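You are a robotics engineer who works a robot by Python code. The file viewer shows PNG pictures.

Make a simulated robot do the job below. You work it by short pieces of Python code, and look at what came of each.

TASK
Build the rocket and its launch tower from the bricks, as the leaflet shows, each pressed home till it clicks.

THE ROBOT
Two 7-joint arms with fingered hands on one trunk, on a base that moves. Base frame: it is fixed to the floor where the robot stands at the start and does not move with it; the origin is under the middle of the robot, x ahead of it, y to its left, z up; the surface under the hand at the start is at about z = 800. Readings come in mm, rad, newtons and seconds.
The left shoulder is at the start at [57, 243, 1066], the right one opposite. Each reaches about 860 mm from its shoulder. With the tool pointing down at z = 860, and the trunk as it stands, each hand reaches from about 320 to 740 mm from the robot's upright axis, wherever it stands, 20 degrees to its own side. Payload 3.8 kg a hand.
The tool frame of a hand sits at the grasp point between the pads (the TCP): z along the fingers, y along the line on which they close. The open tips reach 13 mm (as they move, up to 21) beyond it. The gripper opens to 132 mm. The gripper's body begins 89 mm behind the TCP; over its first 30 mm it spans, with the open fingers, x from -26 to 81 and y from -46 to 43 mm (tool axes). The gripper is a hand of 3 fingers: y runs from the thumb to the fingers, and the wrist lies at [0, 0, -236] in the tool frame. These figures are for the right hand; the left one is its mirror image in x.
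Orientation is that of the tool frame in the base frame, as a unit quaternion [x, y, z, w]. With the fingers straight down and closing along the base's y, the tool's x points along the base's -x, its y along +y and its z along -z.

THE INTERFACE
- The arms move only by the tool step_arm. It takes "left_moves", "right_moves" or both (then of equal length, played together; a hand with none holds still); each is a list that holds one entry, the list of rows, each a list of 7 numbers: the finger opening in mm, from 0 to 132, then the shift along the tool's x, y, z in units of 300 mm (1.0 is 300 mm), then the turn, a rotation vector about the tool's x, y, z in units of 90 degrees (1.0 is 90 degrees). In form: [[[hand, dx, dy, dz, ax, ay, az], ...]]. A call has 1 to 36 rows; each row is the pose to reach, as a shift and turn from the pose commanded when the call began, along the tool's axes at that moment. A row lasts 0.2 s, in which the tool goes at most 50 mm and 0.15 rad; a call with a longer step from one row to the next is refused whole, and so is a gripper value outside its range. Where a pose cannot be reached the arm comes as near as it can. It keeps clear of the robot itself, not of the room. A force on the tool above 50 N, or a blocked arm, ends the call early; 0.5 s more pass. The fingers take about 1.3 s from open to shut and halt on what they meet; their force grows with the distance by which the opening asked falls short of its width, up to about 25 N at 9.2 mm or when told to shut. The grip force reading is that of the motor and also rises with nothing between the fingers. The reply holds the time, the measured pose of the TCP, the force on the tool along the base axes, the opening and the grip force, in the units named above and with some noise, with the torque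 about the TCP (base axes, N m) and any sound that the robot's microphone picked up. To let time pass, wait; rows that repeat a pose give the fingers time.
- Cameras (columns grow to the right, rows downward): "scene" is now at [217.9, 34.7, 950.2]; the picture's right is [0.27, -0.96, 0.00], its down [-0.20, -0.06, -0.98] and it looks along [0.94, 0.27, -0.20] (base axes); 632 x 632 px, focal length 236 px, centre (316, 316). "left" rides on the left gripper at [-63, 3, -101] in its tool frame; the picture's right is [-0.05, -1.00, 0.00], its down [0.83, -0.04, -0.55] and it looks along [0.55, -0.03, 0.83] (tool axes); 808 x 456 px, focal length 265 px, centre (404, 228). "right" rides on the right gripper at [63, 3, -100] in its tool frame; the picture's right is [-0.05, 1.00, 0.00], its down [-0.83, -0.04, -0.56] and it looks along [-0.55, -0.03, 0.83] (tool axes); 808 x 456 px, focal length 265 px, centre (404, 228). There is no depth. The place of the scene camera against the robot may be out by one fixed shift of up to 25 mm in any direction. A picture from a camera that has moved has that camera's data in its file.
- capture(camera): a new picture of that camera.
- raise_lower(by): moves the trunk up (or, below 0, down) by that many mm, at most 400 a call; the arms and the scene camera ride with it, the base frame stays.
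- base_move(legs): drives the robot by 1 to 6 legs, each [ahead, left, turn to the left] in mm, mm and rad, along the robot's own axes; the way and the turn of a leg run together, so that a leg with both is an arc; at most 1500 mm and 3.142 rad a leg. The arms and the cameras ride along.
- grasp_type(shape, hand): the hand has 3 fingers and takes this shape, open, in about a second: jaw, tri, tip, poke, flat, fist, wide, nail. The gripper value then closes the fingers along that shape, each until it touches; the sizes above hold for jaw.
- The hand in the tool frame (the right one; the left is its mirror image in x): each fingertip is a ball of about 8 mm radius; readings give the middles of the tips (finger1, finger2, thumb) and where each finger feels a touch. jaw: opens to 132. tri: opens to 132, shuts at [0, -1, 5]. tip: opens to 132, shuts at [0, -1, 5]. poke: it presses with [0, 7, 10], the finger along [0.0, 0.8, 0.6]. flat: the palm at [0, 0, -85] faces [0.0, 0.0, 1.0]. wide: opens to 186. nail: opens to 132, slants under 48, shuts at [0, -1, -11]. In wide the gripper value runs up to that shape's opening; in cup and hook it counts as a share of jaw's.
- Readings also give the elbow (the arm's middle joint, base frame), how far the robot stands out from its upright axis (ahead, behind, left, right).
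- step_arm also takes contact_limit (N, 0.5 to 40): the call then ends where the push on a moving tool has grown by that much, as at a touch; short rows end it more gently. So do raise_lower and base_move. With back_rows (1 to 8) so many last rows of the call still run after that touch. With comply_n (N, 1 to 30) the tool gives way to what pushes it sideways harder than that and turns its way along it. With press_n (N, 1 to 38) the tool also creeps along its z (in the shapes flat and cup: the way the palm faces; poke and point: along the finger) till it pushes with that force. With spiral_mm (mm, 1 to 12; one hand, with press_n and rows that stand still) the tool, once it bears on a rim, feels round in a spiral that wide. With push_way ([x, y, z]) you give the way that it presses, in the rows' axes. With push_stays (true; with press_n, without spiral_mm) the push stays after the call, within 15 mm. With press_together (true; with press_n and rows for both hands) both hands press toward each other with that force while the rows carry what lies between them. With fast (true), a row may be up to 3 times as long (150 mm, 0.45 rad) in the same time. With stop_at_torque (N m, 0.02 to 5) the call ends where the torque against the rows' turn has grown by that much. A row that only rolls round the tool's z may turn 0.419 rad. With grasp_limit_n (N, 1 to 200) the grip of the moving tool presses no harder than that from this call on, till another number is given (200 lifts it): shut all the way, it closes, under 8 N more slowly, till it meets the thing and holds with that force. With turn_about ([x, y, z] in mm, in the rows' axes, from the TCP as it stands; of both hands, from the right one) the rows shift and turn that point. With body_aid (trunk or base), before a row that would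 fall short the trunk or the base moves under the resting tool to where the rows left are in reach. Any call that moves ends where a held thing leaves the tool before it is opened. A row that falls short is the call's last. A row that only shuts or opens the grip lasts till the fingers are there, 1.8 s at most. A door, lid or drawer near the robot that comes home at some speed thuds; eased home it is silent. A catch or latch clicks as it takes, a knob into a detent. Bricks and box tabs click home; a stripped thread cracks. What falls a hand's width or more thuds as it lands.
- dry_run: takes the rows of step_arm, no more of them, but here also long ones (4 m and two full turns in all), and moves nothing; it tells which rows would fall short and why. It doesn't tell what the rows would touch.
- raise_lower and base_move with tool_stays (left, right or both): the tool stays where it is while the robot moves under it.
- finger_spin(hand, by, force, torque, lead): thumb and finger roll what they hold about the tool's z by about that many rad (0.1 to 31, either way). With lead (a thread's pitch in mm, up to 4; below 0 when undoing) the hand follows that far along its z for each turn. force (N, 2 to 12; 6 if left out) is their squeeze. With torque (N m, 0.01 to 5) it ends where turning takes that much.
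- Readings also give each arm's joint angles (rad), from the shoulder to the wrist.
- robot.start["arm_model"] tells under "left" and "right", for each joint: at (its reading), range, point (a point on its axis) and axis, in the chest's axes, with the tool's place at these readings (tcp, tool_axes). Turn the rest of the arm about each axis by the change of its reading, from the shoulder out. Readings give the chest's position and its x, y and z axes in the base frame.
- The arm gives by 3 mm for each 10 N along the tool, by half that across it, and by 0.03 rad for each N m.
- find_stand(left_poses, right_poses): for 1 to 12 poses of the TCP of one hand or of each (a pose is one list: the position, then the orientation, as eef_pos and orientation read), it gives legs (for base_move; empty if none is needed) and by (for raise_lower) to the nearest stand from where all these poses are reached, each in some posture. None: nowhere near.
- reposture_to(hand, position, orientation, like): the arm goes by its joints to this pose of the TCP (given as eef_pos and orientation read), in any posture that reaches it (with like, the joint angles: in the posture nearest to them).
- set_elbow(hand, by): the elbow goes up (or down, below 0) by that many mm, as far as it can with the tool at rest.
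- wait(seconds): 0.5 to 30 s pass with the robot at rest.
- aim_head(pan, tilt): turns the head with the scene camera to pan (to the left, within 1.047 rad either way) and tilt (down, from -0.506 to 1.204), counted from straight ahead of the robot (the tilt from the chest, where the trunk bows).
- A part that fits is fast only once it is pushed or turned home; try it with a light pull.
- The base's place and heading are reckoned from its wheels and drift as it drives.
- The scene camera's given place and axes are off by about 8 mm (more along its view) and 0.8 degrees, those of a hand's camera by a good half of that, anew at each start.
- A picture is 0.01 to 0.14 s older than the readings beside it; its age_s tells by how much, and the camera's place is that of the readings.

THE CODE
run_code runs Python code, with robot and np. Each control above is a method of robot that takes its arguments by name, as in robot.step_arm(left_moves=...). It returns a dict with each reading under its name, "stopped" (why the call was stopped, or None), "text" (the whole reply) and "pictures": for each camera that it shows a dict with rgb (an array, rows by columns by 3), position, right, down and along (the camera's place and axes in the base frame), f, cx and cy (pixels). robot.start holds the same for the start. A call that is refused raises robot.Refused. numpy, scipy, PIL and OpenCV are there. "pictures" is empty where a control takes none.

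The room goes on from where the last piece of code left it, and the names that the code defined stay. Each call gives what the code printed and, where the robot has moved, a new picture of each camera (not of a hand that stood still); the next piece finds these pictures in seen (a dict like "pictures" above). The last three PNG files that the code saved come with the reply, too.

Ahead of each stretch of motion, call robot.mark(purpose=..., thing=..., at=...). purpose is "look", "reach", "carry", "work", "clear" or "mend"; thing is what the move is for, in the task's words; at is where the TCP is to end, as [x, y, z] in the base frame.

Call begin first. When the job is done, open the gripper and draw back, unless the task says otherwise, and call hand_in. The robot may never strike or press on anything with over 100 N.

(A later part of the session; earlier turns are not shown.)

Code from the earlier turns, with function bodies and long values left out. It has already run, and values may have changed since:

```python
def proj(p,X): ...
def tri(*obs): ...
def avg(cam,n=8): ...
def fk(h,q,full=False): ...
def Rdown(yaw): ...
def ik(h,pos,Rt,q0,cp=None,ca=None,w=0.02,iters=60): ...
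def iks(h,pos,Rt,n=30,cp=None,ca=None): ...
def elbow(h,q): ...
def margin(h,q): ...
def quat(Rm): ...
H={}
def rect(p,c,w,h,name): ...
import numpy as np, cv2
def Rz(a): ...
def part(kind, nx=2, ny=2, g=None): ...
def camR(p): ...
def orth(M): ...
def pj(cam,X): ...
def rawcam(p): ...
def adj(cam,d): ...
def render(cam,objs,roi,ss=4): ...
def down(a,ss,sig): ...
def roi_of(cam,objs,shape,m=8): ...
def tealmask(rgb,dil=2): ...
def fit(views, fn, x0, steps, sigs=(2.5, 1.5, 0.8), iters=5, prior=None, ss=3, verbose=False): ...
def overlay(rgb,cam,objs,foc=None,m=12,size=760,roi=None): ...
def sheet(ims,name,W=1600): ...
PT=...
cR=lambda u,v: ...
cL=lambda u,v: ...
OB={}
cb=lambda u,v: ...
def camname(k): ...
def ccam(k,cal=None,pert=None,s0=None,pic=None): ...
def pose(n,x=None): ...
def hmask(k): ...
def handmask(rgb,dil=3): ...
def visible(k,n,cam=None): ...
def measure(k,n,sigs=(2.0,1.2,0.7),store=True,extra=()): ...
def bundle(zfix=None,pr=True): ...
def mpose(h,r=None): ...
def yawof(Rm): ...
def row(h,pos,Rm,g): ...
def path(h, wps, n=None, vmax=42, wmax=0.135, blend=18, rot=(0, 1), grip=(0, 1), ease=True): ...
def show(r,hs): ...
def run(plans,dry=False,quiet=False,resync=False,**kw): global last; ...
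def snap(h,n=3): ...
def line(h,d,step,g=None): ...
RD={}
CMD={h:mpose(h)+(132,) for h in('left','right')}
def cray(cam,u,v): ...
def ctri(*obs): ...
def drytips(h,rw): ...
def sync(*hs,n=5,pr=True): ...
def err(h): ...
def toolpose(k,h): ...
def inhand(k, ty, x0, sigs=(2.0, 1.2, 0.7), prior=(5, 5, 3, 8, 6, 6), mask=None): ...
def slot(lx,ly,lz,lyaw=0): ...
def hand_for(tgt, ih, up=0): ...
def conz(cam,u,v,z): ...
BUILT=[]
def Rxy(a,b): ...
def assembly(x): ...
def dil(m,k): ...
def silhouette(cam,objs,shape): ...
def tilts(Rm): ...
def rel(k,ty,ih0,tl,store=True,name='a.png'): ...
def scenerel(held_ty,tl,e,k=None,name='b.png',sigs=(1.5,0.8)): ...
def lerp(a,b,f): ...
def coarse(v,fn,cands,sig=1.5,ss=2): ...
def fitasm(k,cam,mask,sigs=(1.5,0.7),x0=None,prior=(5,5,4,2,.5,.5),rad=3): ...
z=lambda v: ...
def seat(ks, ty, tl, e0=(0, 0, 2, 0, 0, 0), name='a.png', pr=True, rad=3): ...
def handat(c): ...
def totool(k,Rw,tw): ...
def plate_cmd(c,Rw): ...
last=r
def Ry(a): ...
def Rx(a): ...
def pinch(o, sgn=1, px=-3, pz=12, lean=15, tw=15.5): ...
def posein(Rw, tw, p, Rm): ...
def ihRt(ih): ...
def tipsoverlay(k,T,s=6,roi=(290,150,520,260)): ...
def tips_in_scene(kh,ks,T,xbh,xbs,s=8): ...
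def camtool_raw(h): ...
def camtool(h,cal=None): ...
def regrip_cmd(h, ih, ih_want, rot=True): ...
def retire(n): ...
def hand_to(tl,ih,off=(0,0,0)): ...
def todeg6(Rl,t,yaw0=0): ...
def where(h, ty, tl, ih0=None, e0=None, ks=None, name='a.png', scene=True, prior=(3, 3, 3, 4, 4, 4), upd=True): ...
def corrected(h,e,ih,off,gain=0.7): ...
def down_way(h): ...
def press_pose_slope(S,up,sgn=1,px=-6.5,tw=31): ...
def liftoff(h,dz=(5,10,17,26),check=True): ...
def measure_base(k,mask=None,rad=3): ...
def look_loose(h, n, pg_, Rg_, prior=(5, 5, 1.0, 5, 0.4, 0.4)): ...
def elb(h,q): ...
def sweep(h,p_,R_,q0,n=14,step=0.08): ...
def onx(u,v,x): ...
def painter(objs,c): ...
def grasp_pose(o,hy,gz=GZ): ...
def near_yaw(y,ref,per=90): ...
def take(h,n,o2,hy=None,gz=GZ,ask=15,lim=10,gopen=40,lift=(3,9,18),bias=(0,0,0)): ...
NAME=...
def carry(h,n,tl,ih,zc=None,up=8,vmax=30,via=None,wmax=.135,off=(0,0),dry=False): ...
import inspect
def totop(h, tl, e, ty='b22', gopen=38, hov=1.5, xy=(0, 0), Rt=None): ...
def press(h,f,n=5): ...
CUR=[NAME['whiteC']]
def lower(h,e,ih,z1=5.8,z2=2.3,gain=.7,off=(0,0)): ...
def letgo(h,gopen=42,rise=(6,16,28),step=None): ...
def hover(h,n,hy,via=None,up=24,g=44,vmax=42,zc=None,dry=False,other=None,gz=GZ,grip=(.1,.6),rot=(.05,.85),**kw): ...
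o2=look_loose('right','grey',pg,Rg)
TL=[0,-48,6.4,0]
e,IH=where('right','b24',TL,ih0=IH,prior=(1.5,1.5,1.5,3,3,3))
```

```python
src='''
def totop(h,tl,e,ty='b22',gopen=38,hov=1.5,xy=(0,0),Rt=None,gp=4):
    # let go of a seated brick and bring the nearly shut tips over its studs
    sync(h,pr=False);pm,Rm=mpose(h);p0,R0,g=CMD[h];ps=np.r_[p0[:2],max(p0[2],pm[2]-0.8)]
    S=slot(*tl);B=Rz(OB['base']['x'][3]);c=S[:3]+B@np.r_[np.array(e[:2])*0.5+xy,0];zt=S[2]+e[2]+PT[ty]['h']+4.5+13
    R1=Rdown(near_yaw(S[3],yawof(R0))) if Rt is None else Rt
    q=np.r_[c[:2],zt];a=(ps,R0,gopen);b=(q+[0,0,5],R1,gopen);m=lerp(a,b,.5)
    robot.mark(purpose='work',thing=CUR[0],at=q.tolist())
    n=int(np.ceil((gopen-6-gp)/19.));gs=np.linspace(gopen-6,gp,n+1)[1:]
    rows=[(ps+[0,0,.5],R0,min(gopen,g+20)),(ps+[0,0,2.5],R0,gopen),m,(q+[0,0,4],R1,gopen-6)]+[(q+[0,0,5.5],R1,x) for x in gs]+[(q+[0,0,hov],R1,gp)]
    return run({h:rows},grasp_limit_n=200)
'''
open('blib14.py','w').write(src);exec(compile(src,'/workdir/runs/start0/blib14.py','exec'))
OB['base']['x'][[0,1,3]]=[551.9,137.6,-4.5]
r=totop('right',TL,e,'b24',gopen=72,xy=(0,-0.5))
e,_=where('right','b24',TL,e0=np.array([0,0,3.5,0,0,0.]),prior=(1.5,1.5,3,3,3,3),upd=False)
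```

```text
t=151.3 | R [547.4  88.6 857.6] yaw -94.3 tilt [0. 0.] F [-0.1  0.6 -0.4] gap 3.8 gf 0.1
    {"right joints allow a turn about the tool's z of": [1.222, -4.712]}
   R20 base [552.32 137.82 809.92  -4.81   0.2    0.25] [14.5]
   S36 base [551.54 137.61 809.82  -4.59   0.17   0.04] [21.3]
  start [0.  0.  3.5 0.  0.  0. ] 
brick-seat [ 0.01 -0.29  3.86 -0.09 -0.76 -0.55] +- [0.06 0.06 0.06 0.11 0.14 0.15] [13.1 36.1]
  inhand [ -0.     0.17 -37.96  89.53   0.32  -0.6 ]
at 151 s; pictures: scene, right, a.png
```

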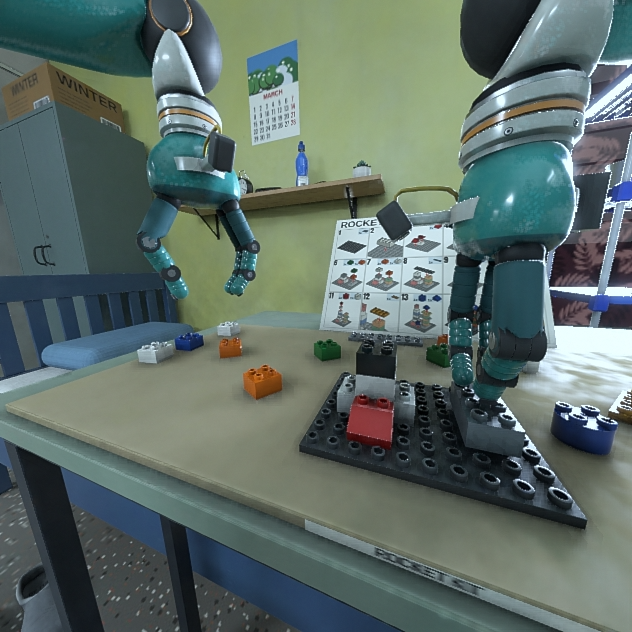

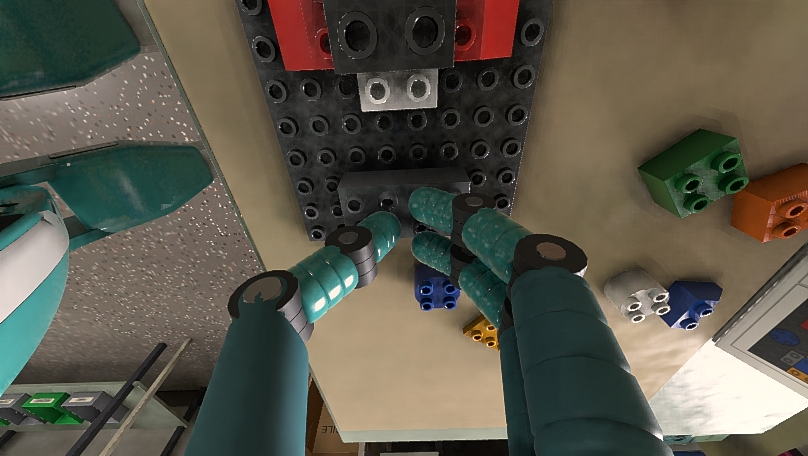

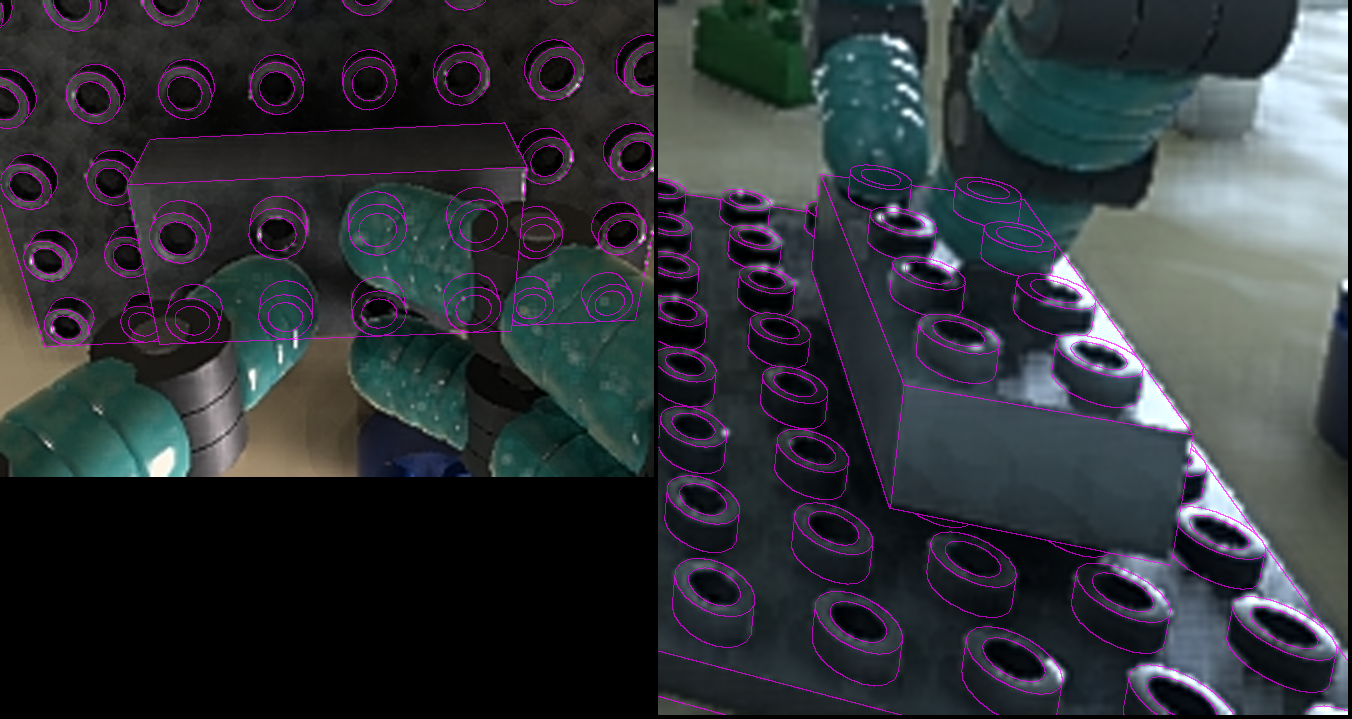

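```python
r=press('right',27,n=6);print(last['right_fingertips'])
```

```text
t=153.0 | R [550.2  89.5 852.2] yaw -94.4 tilt [1.1 0.2] F [ 2.  -2.9 26.9] gap 5.9 gf 0.1
    {'left_mean force': [-0.04, 0.3, -0.09], 'right_mean force': [2.08, -1.94, 18.27], 'right_touch': [[9.4, 5.5, 13.8], [-10.0, 5.2, 13.2], [5.1, -13.2, 13.7]], "right joints allow a turn about the tool's z of": [1.222, -4.712], 'heard': 'click'}
sync right shift [ -2.49  -0.31 -12.65] [-3.7 18.1 -3.9] | meas-cmd [ 2.49  0.31 12.65] [  3.7 -18.1   3.9]
[[11.6, 7.5, 3.5], [-12.2, 8.7, 4.2], [-0.4, -12.6, 5.4]]
at 153 s; pictures: scene, right
```

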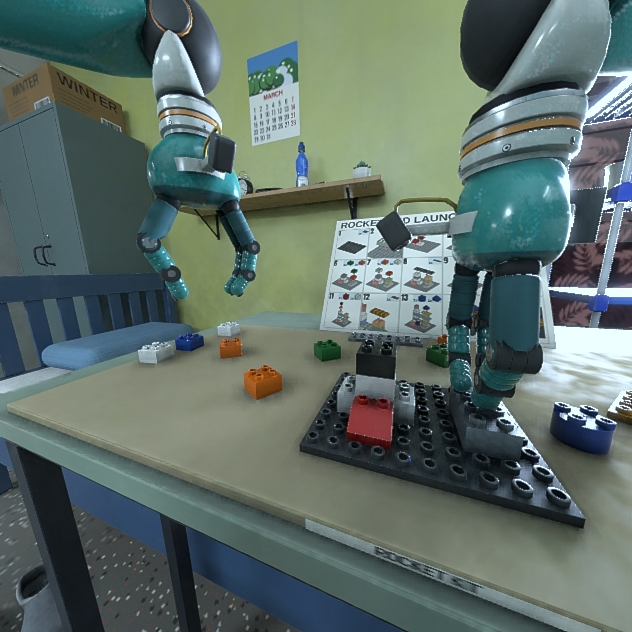

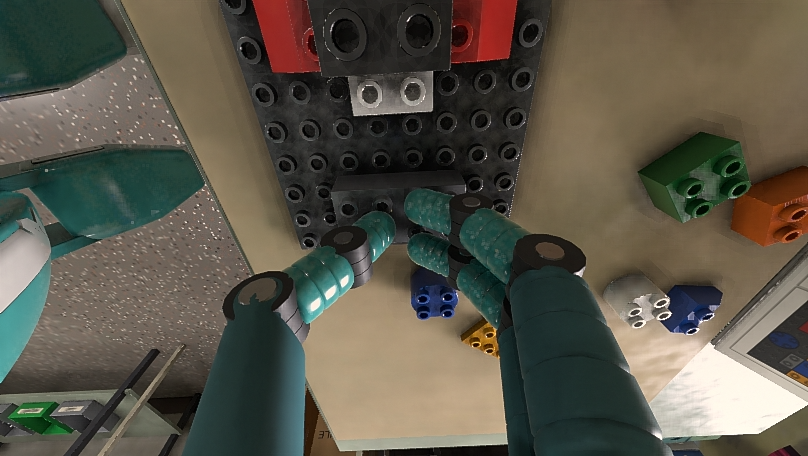

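```python
p0=CMD['right'][0]
robot.mark(purpose='clear',thing=NAME['grey'],at=(p0+[0,0,28]).tolist())
r=liftoff('right',dz=(6,12,18,26),check=False)
sync('right')
e,_=where('right','b24',TL,e0=np.array([0,0,0.5,0,0,0.]),prior=(1.5,1.5,3,3,3,3),upd=False)
```

```text
t=154.3 | R [546.9  89.7 866.3] yaw -94.3 tilt [ 0.1 -0.1] F [0.4 0.8 0. ] gap 5.6 gf 0.1
    {"right joints allow a turn about the tool's z of": [1.222, -4.712]}
sync right shift [ 0.01  0.2  -0.01] [ 0.1  0.  -0. ] | meas-cmd [-0.81  0.31  0.76] [-1.3 -1.   5.3]
   R21 base [551.79 138.78 810.56  -4.68   0.28   0.19] [14.1]
   S37 base [551.6  137.68 809.81  -4.59   0.15   0.03] [21.6]
  start [0.  0.  0.5 0.  0.  0. ] 
brick-seat [-0.09 -0.35  0.13 -0.21 -0.9   0.2 ] +- [0.03 0.04 0.02 0.05 0.09 0.07] [14.3 38.6]
  inhand [  0.09   0.65 -49.44  89.42  -0.47  -0.72]
at 154 s; pictures: scene, right, a.png
```

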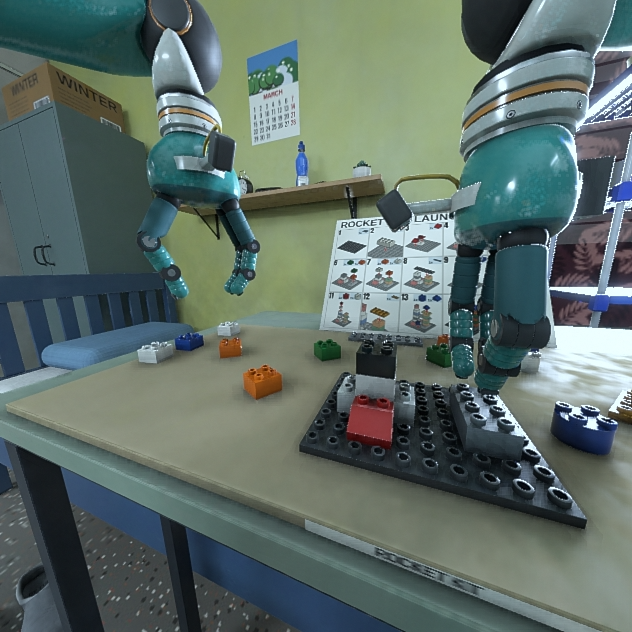

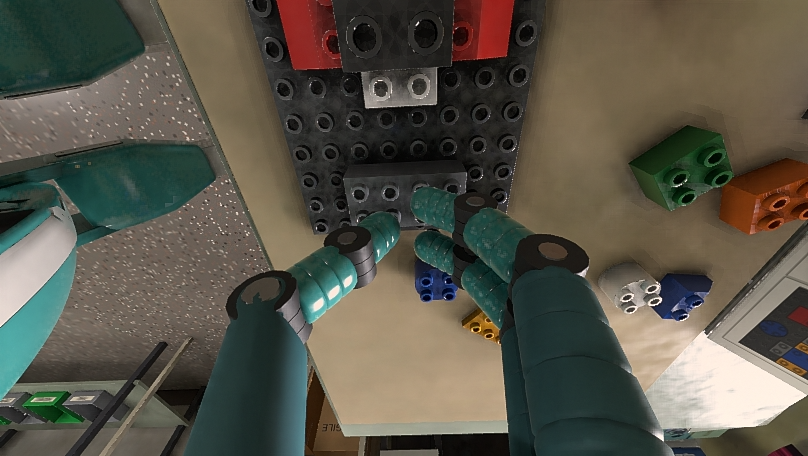

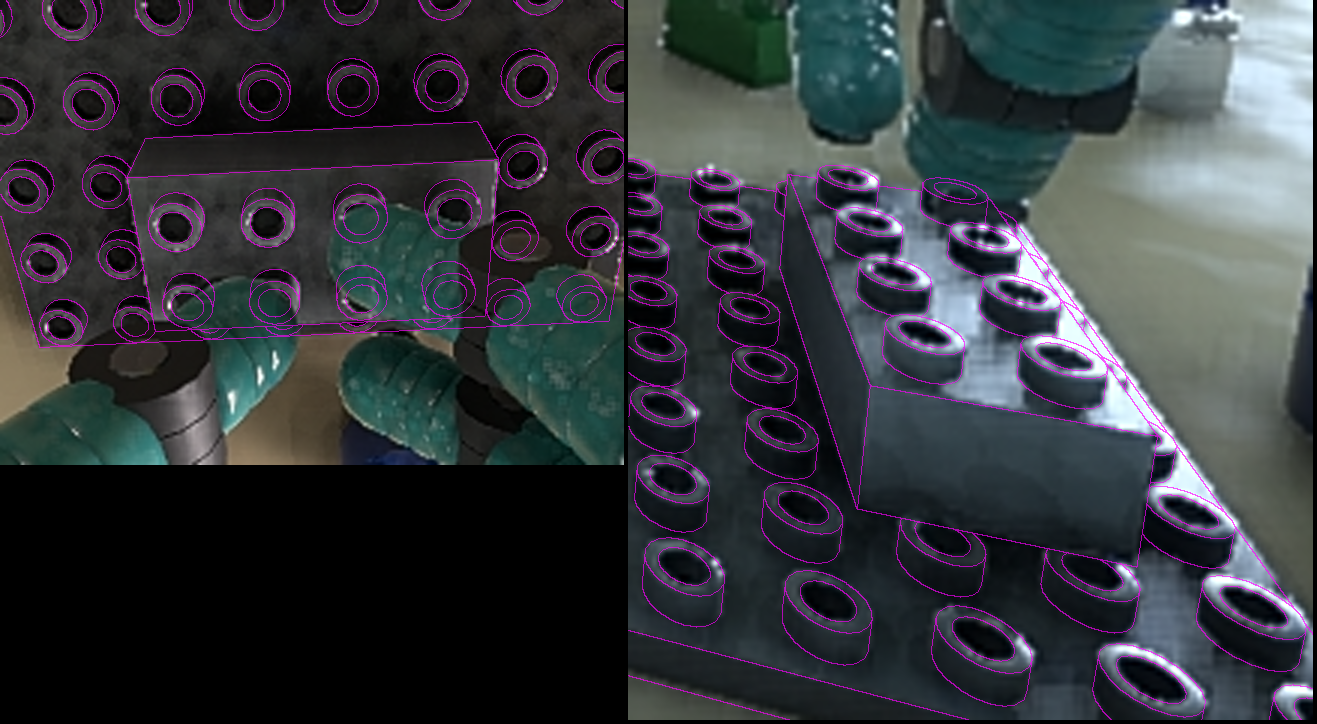

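```python
BUILT.append(('b24',list(TL),'grey'));OB['base']['x'][[0,1,3]]=[551.6,137.7,-4.6]
ims=[]
for k in ['S33','S32']:
    p,Rm=mpose('right',RD[k]);cam=ccam(k);rgb=H[k]['rgb']
    roi=(285,170,485,380);s=4
    im=cv2.resize(rgb[roi[1]:roi[3],roi[0]:roi[2]],None,fx=s,fy=s,interpolation=cv2.INTER_CUBIC).copy()
    for y in range(-80,81,10):
        for z in range(-100,21,10):
            x=21 if y>0 else 10
            uv=(pj(cam,np.array([p+Rm@[x,y,z]]))[0]-roi[:2])*s
            cv2.circle(im,(int(uv[0]),int(uv[1])),3 if (y%50==0 and z%50==0) else 1,(255,0,0) if (y%50==0 or z%50==0) else (255,255,0),-1)
    ims.append(im);print(k,RD[k]['right_finger_gap'],RD[k]['right_fingertips'])
sheet(ims,'a.png',1700)
```

```text
S33 41.3 [[12.1, 29.1, 4.9], [-12.3, 29.0, 5.1], [0.7, -30.5, 3.7]]
S32 25.0 [[11.9, 19.0, 5.4], [-12.1, 19.1, 5.2], [-0.2, -21.7, 3.6]]
at 154 s; pictures: a.png
```

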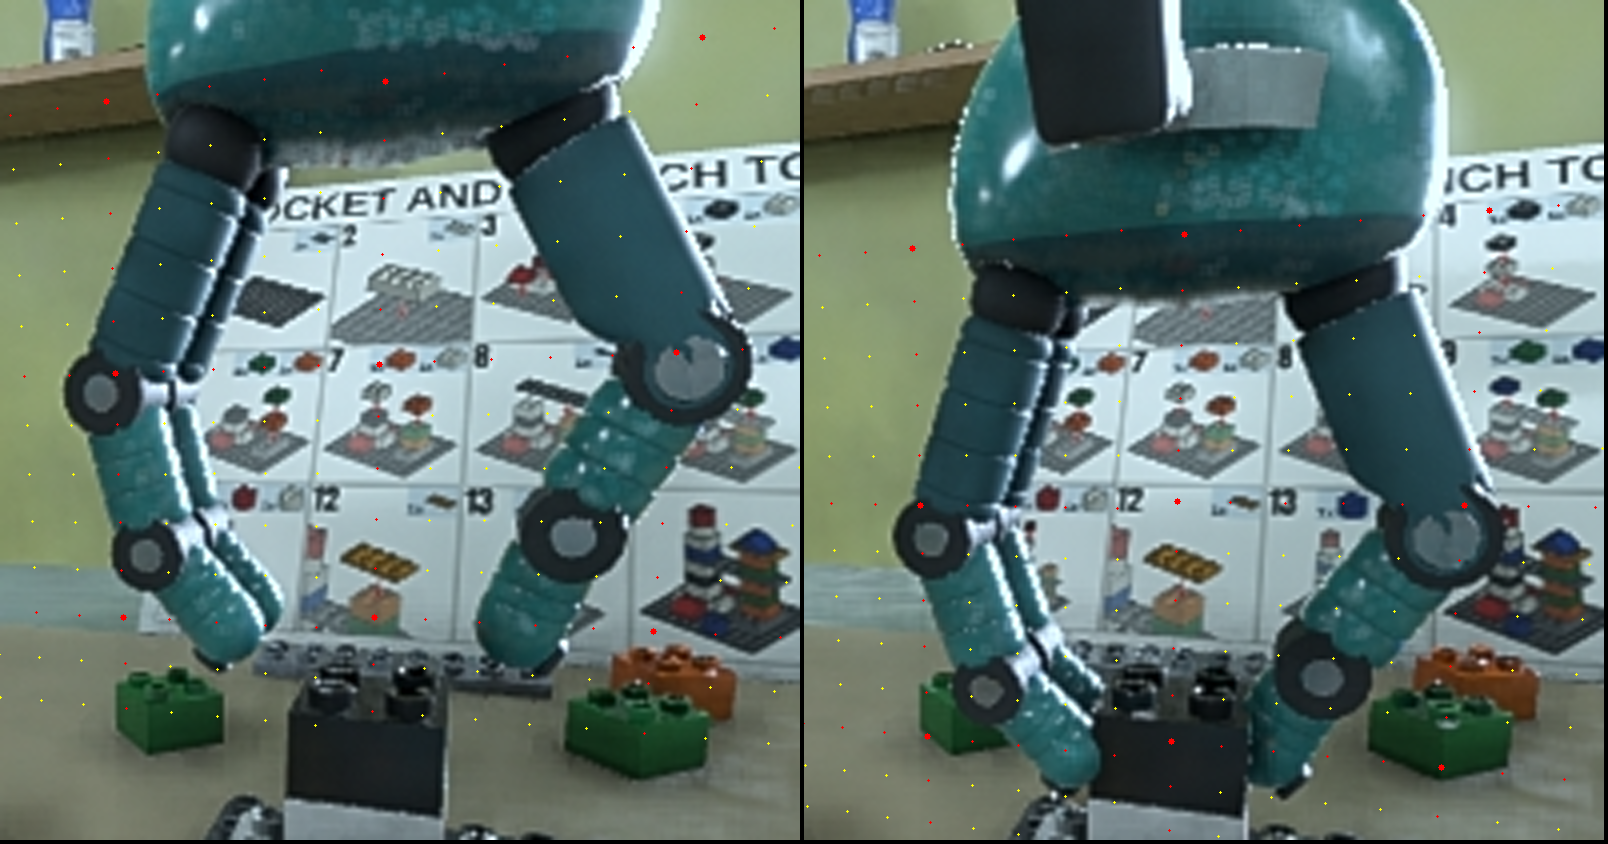

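```python
og=OB['green1']['x'];S=slot(0,-48,25.6,0)
ob=OB['orB']['x']
r=robot.dry_run(right_moves=[[row('right',og[:3]+[0,0,41],Rdown(-53),44)]*3],
  left_moves=[[row('left',ob[:3]+[0,0,17],Rdown(235),44),row('left',S[:3]+[0,0,70],Rdown(175.4),20),row('left',S[:3]+[0,0,16],Rdown(175.4),20)]])
print(r['text'])
print({k:v for k,v in last.items() if 'elbow' in k or 'chest' in k or 'joint' in k})
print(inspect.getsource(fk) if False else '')
```

```text
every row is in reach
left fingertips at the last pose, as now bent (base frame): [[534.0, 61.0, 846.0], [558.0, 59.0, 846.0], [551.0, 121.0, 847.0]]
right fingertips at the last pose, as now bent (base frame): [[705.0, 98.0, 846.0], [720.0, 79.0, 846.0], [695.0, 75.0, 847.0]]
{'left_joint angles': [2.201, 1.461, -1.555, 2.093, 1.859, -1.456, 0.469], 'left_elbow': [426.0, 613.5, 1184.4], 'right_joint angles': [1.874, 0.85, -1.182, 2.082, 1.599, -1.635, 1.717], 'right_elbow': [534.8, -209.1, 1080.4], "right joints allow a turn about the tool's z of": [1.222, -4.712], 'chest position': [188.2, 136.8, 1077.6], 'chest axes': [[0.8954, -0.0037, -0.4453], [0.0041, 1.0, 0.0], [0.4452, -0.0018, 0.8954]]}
at 154 s; pictures: scene
```

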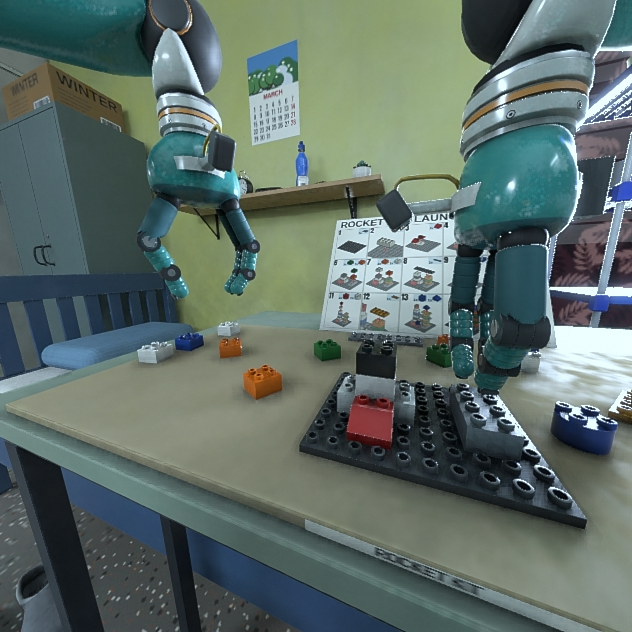

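```python
pg,Rg=hover('right','orC',-67)
o2=look_loose('right','orC',pg,Rg);print(o2)
```

```text
t=156.0 | R [766.3  52.8 849.6] yaw -67.4 tilt [-0.1  0.1] F [ 0.  -0.4  0. ] gap 44.1 gf 0.0
    {"right joints allow a turn about the tool's z of": [2.443, -3.491]}
R22 orC offset in brick axes [-0.54  0.62  1.   -0.79] [0.07 0.02 0.12 0.09] [10.7]
[765.15  55.86 810.79 -67.92]
at 156 s; pictures: scene, right, a.png
```

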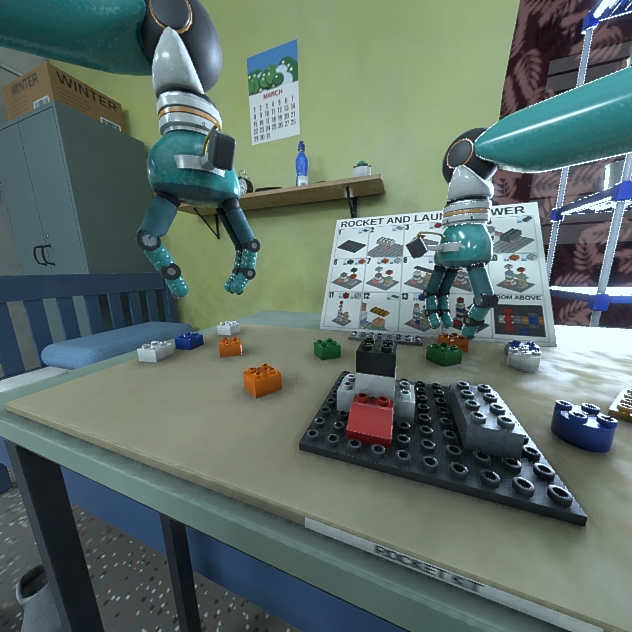

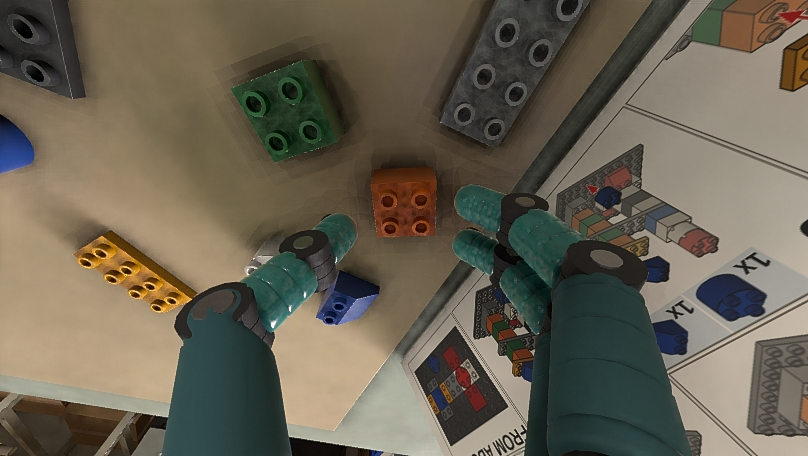

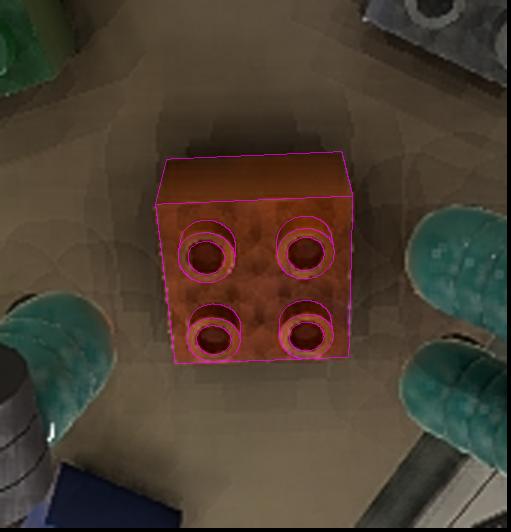

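```python
IH=take('right','orC',o2)
```

```text
t=158.0 | R [766.   54.4 826.1] yaw -67.8 tilt [0.2 0.1] F [ 0.4  0.3 -0.1] gap 28.4 gf 9.7
    {'left_mean force': [-0.1, -0.34, -0.09], 'right_mean force': [0.01, -0.09, 0.26], 'right_touch': [[12.0, 16.3, 4.6], [-11.8, 16.1, 5.0], [0.2, -15.8, 3.3]], "right joints allow a turn about the tool's z of": [2.443, -3.491]}
t=159.0 | R [765.5  56.5 844.4] yaw -67.8 tilt [0.2 0.1] F [-0.1  0.3 -0.6] gap 27.8 gf 10.0
    {'right_touch': [[11.9, 16.7, 5.1], [-12.7, 16.1, 4.8], [0.4, -16.2, 4.2]], "right joints allow a turn about the tool's z of": [2.443, -3.491]}
[[12.1, 22.3, 4.7], [-11.9, 22.3, 5.4], [0.3, -22.2, 4.2]]
inhand [  1.07   0.2  -15.67   0.42  -0.19  -1.26] [0.09 0.07 0.09 0.09 0.16 0.12] [12.3]
at 159 s; pictures: scene, right, a.png
```

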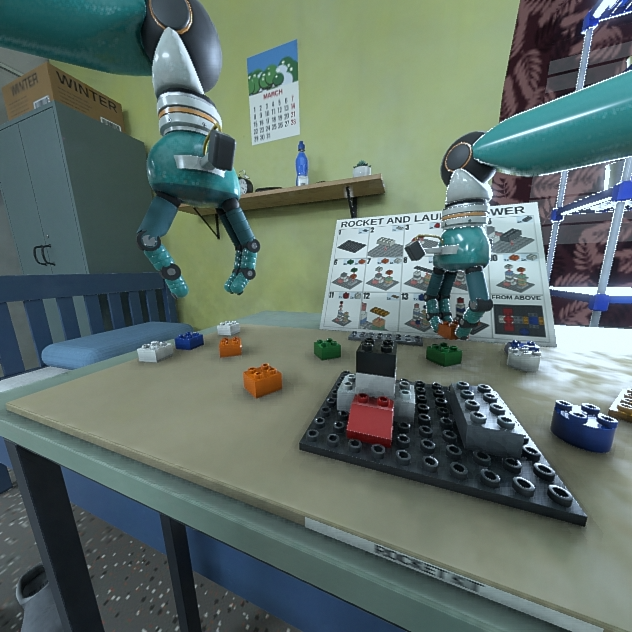

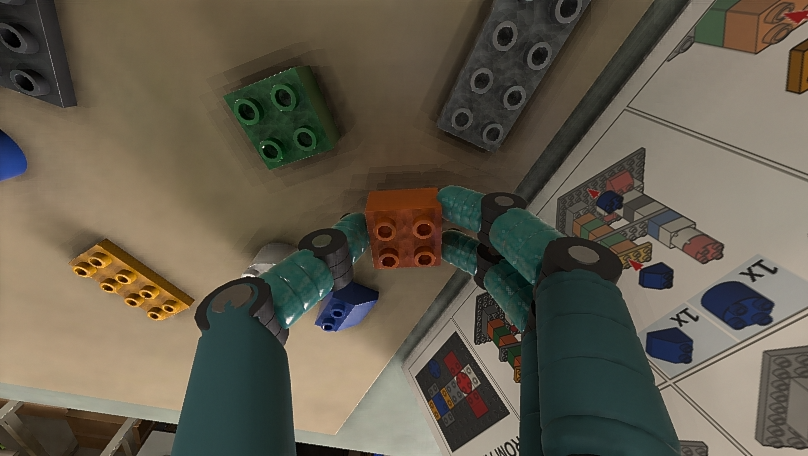

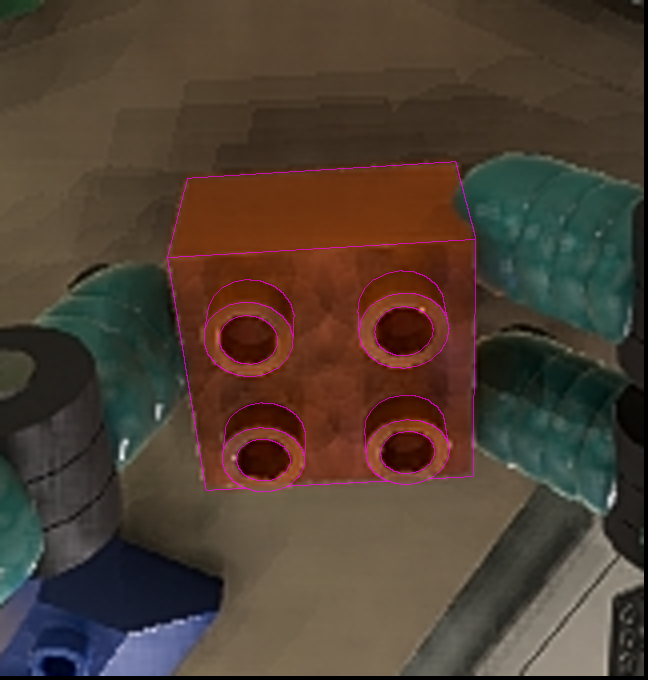

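```python
TL=[0,-48,25.6,0]
r=carry('right','orC',TL,IH,up=8.5,off=(-0.3,-1))
print(err('right'))
e,IH=where('right','b22',TL,ih0=IH,prior=(1.5,1.5,1.5,3,3,3),upd=False)
```

```text
t=161.8 | R [546.4  89.8 858.4] yaw -5.2 tilt [-1.3 -0.1] F [ 0.2 -0.9 -0.4] gap 27.8 gf 9.5
    {'right_touch': [[11.1, 16.1, 5.4], [-11.9, 16.2, 5.5], [-0.8, -16.0, 4.2]], "right joints allow a turn about the tool's z of": [2.793, -3.142]}
(array([-0.23,  1.11, -1.19]), array([-0.01,  0.  , -0.  ]))
   R24 base [550.4  137.46 810.07  -4.7   -0.14   0.43] [14.7]
   S38 base [551.46 137.74 809.89  -4.53   0.14   0.03] [23.2]
  start [ 0.66  0.62  7.34  0.12  0.2  -0.01] 
brick-seat [ 0.31  0.56  7.72  0.03 -0.07  0.3 ] +- [0.04 0.04 0.04 0.08 0.11 0.09] [20.2 40.9]
  inhand [  0.51   0.13 -15.1    0.42  -0.19  -0.73]
at 162 s; pictures: scene, right, a.png
```

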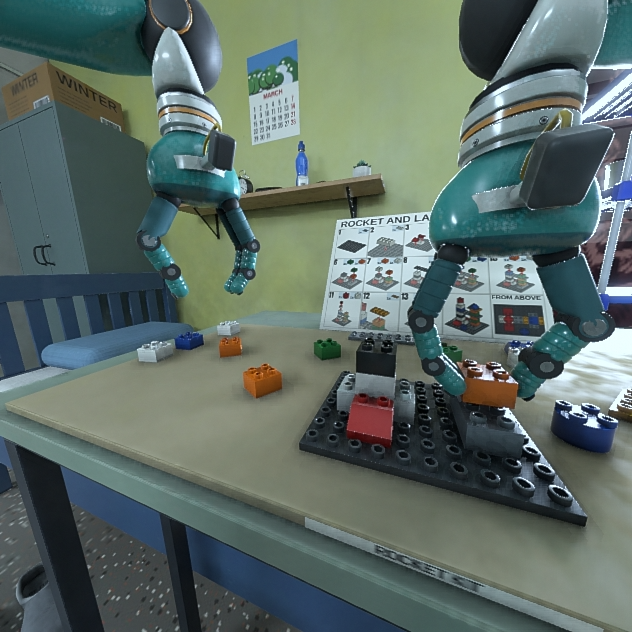

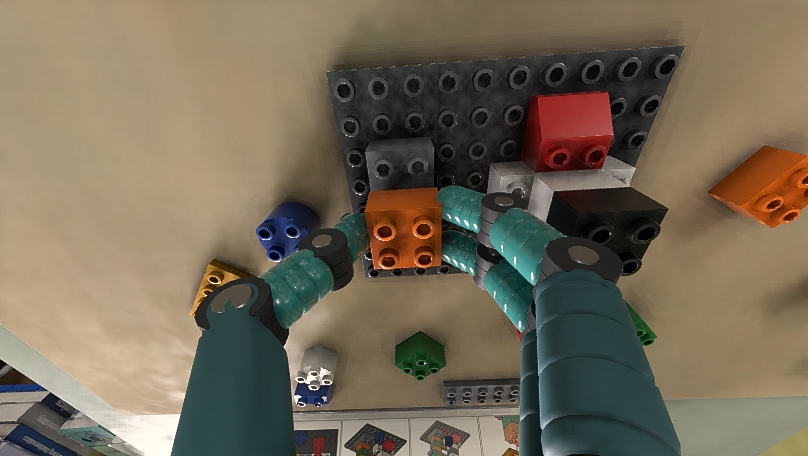

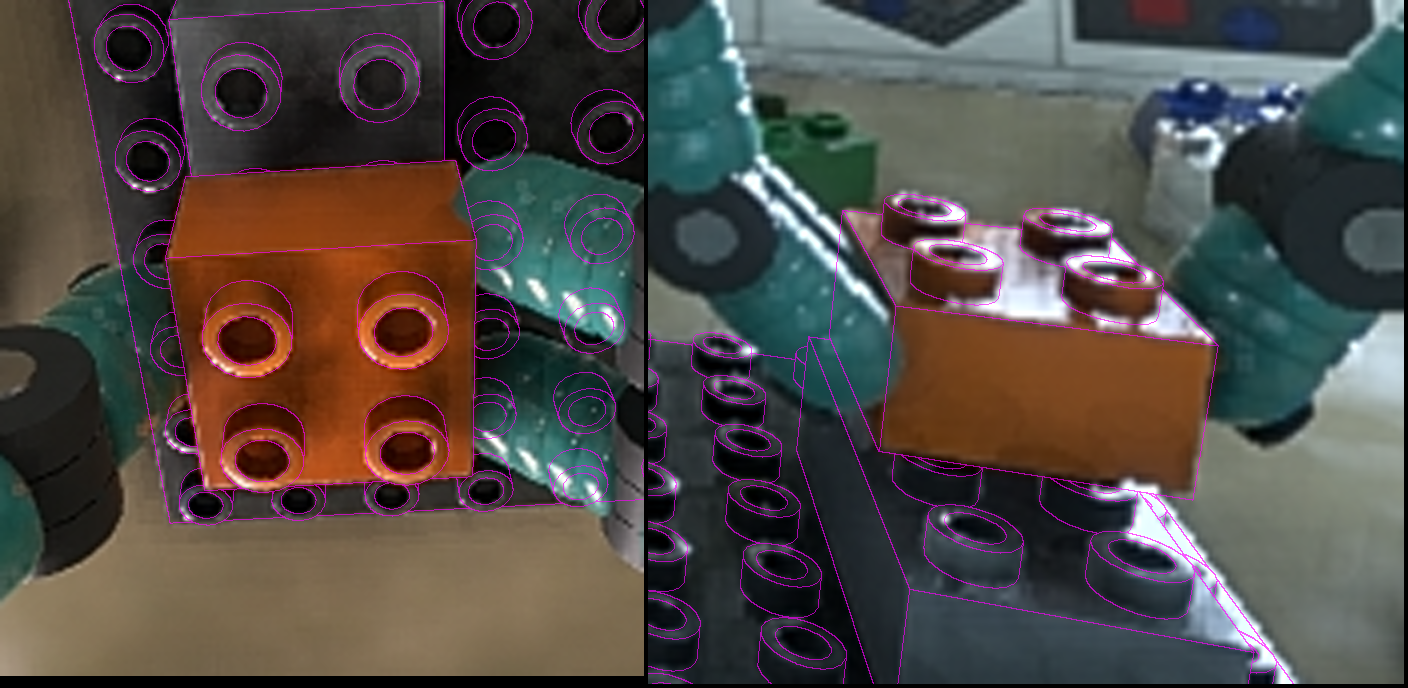

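```python
r=lower('right',e,IH,z1=6,z2=2.5,off=(0.2,0.4))
e,IH=where('right','b22',TL,ih0=IH,prior=(1.5,1.5,1.5,3,3,3),upd=False)
```

```text
t=162.6 | R [548.   88.2 854.6] yaw -5.0 tilt [-0.9  0.3] F [-0.4  0.4  1.4] gap 27.8 gf 9.9
    {'right_touch': [[10.9, 16.3, 4.7], [-11.5, 16.0, 5.2], [0.4, -16.6, 3.5]], "right joints allow a turn about the tool's z of": [2.793, -3.142]}
   R25 base [550.79 137.77 809.59  -4.41  -0.26   0.35] [14.8]
   S39 base [552.06 137.63 809.84  -4.34   0.12  -0.03] [22.2]
  start [ 0.24  0.05  3.6   0.11  0.49 -0.35] 
brick-seat [ 0.07 -0.01  3.83  0.07  0.24 -0.21] +- [0.04 0.04 0.03 0.08 0.11 0.09] [20.  41.9]
  inhand [  0.53   0.16 -14.97   0.76  -0.1   -0.87]
at 163 s; pictures: scene, right, a.png
```

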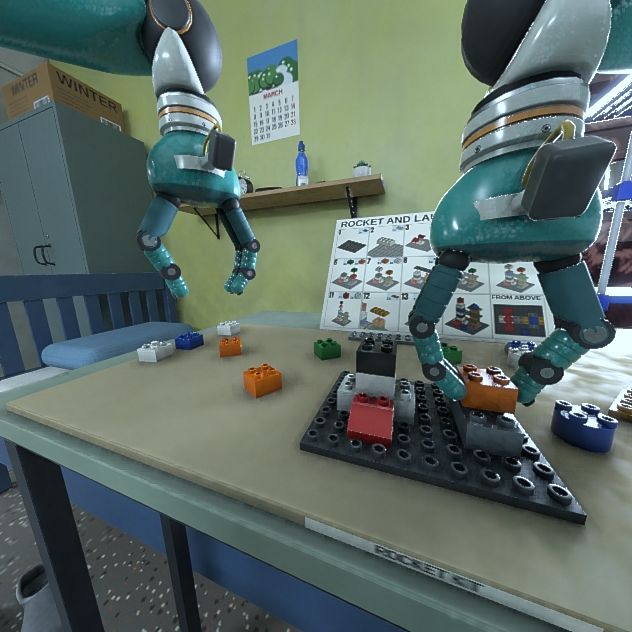

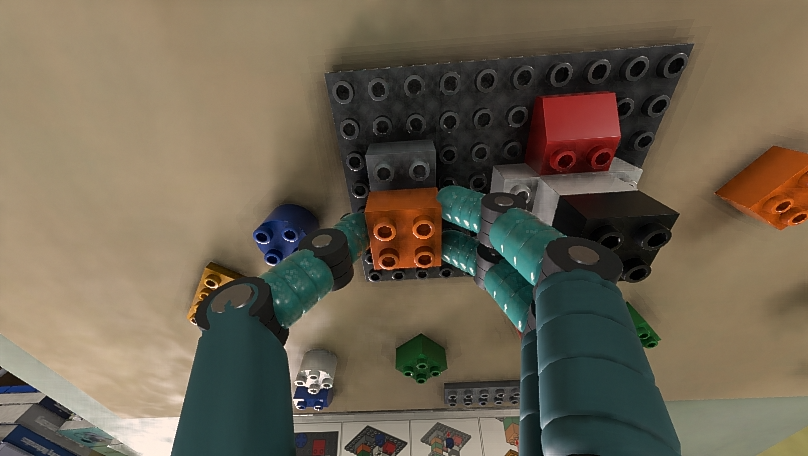

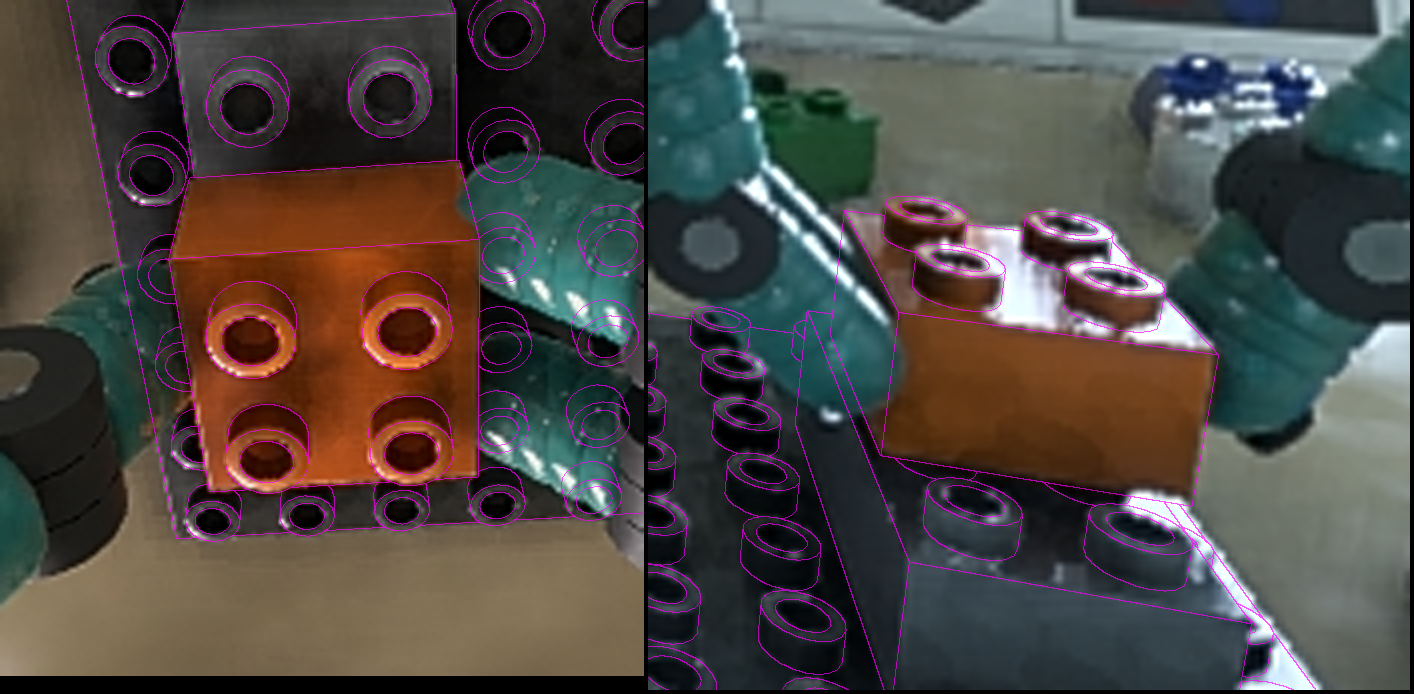

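```python
src='''
def presshand(h,ty,tl,ih,f=17,lim=13,n=5):
    p0,R0,g=CMD[h]
    robot.mark(purpose='work',thing=CUR[0],at=(p0-[0,0,3]).tolist())
    r=run({h:[(p0,R0,g)]*n},press_n=f,push_way=down_way(h),grasp_limit_n=lim)
    sync(h)
    return where(h,ty,tl,ih0=ih,prior=(1.5,1.5,3,3,3,3),upd=False)
def done(ty,tl,n): BUILT.append((ty,list(tl),n))
def rebase():
    xb=measure_base(snap('scene',2),rad=2);OB['base']['x'][[0,1,3]]=xb[[0,1,3]]
'''
open('blib15.py','w').write(src);exec(compile(src,'/workdir/runs/start0/blib15.py','exec'))
e,IH=presshand('right','b22',TL,IH)
```

```text
t=163.8 | R [546.8  89.9 849. ] yaw -5.0 tilt [-0.7  0.4] F [-1.5 -2.2 15.8] gap 28.7 gf 13.3
    {'left_mean force': [-0.11, -0.14, 0.22], 'right_mean force': [-1.23, -1.24, 9.52], 'right_touch': [[10.5, 16.1, 5.1], [-12.3, 17.0, 4.0], [0.0, -16.1, 3.3]], "right joints allow a turn about the tool's z of": [2.793, -3.142], 'heard': 'click'}
sync right shift [ 0.08 -1.23 -6.4 ] [-1.3  6.6  0.9] | meas-cmd [-0.08  1.23  6.4 ] [ 1.3 -6.6 -0.9]
   R26 base [551.43 137.1  810.26  -4.33  -0.18   0.33] [15.5]
   S40 base [552.17 137.76 809.81  -4.18   0.22  -0.06] [21.5]
  start [ 0.43 -0.06 -0.2  -0.2   0.11 -1.03] 
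brick-seat [-0.   -0.03  0.24 -0.2   0.08 -0.67] +- [0.05 0.04 0.04 0.08 0.11 0.09] [20.4 38.3]
  inhand [  0.39  -0.13 -13.15   0.44  -0.41  -1.04]
at 164 s; pictures: scene, right, a.png
```

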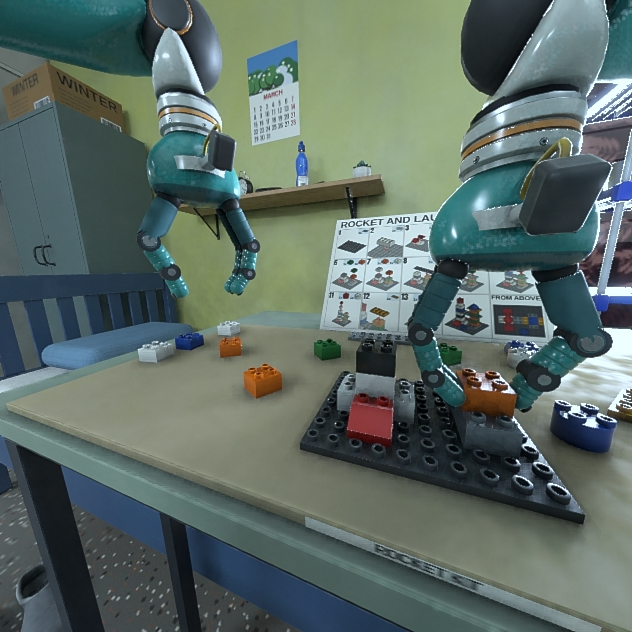

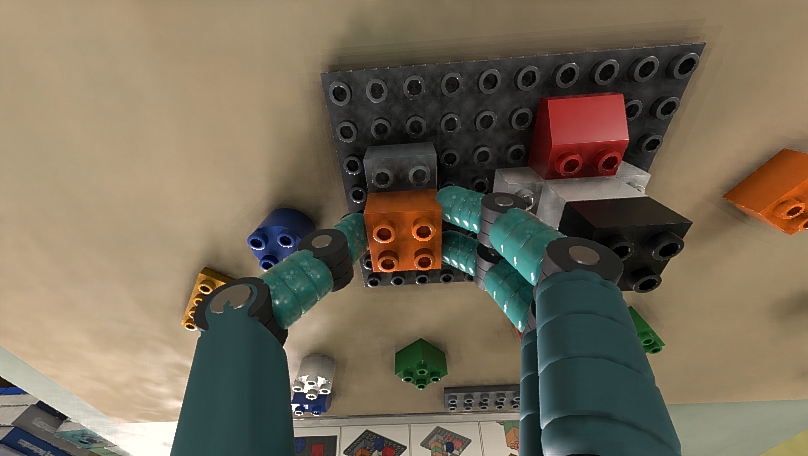

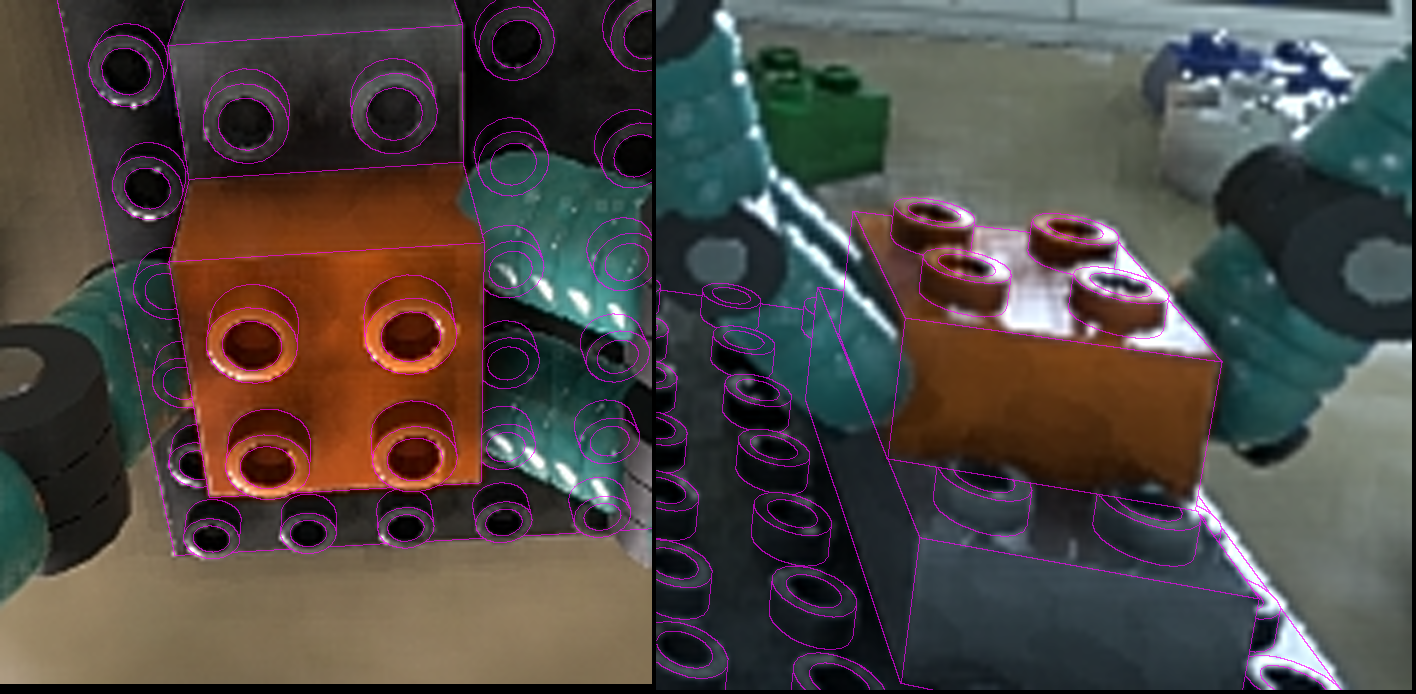

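```python
done('b22',TL,'orC')
r=letgo('right',rise=(7,18,31));rebase()
pg,Rg=hover('right','green1',-53,rot=(.25,.9),zc=885)
o2=look_loose('right','green1',pg,Rg);print(o2)
```

```text
t=165.3 | R [546.7  89.3 878.7] yaw -5.2 tilt [-0.9  0.2] F [-0.2  0.  -0.1] gap 43.0 gf 0.0
    {"right joints allow a turn about the tool's z of": [2.793, -3.142]}
S41 base [551.79 137.7  809.99  -4.35   0.04   0.07] [25.7]
t=167.7 | R [703.3  82.5 850.4] yaw -53.3 tilt [0. 0.] F [ 0.1 -0.3  0.1] gap 44.2 gf 0.0
    {"right joints allow a turn about the tool's z of": [2.443, -3.491]}
R27 green1 offset in brick axes [ 0.5  -0.32  0.48 -0.17] [0.05 0.01 0.09 0.07] [8.7]
[703.35  80.76 810.28 -53.5 ]
at 168 s; pictures: scene, right, a.png
```

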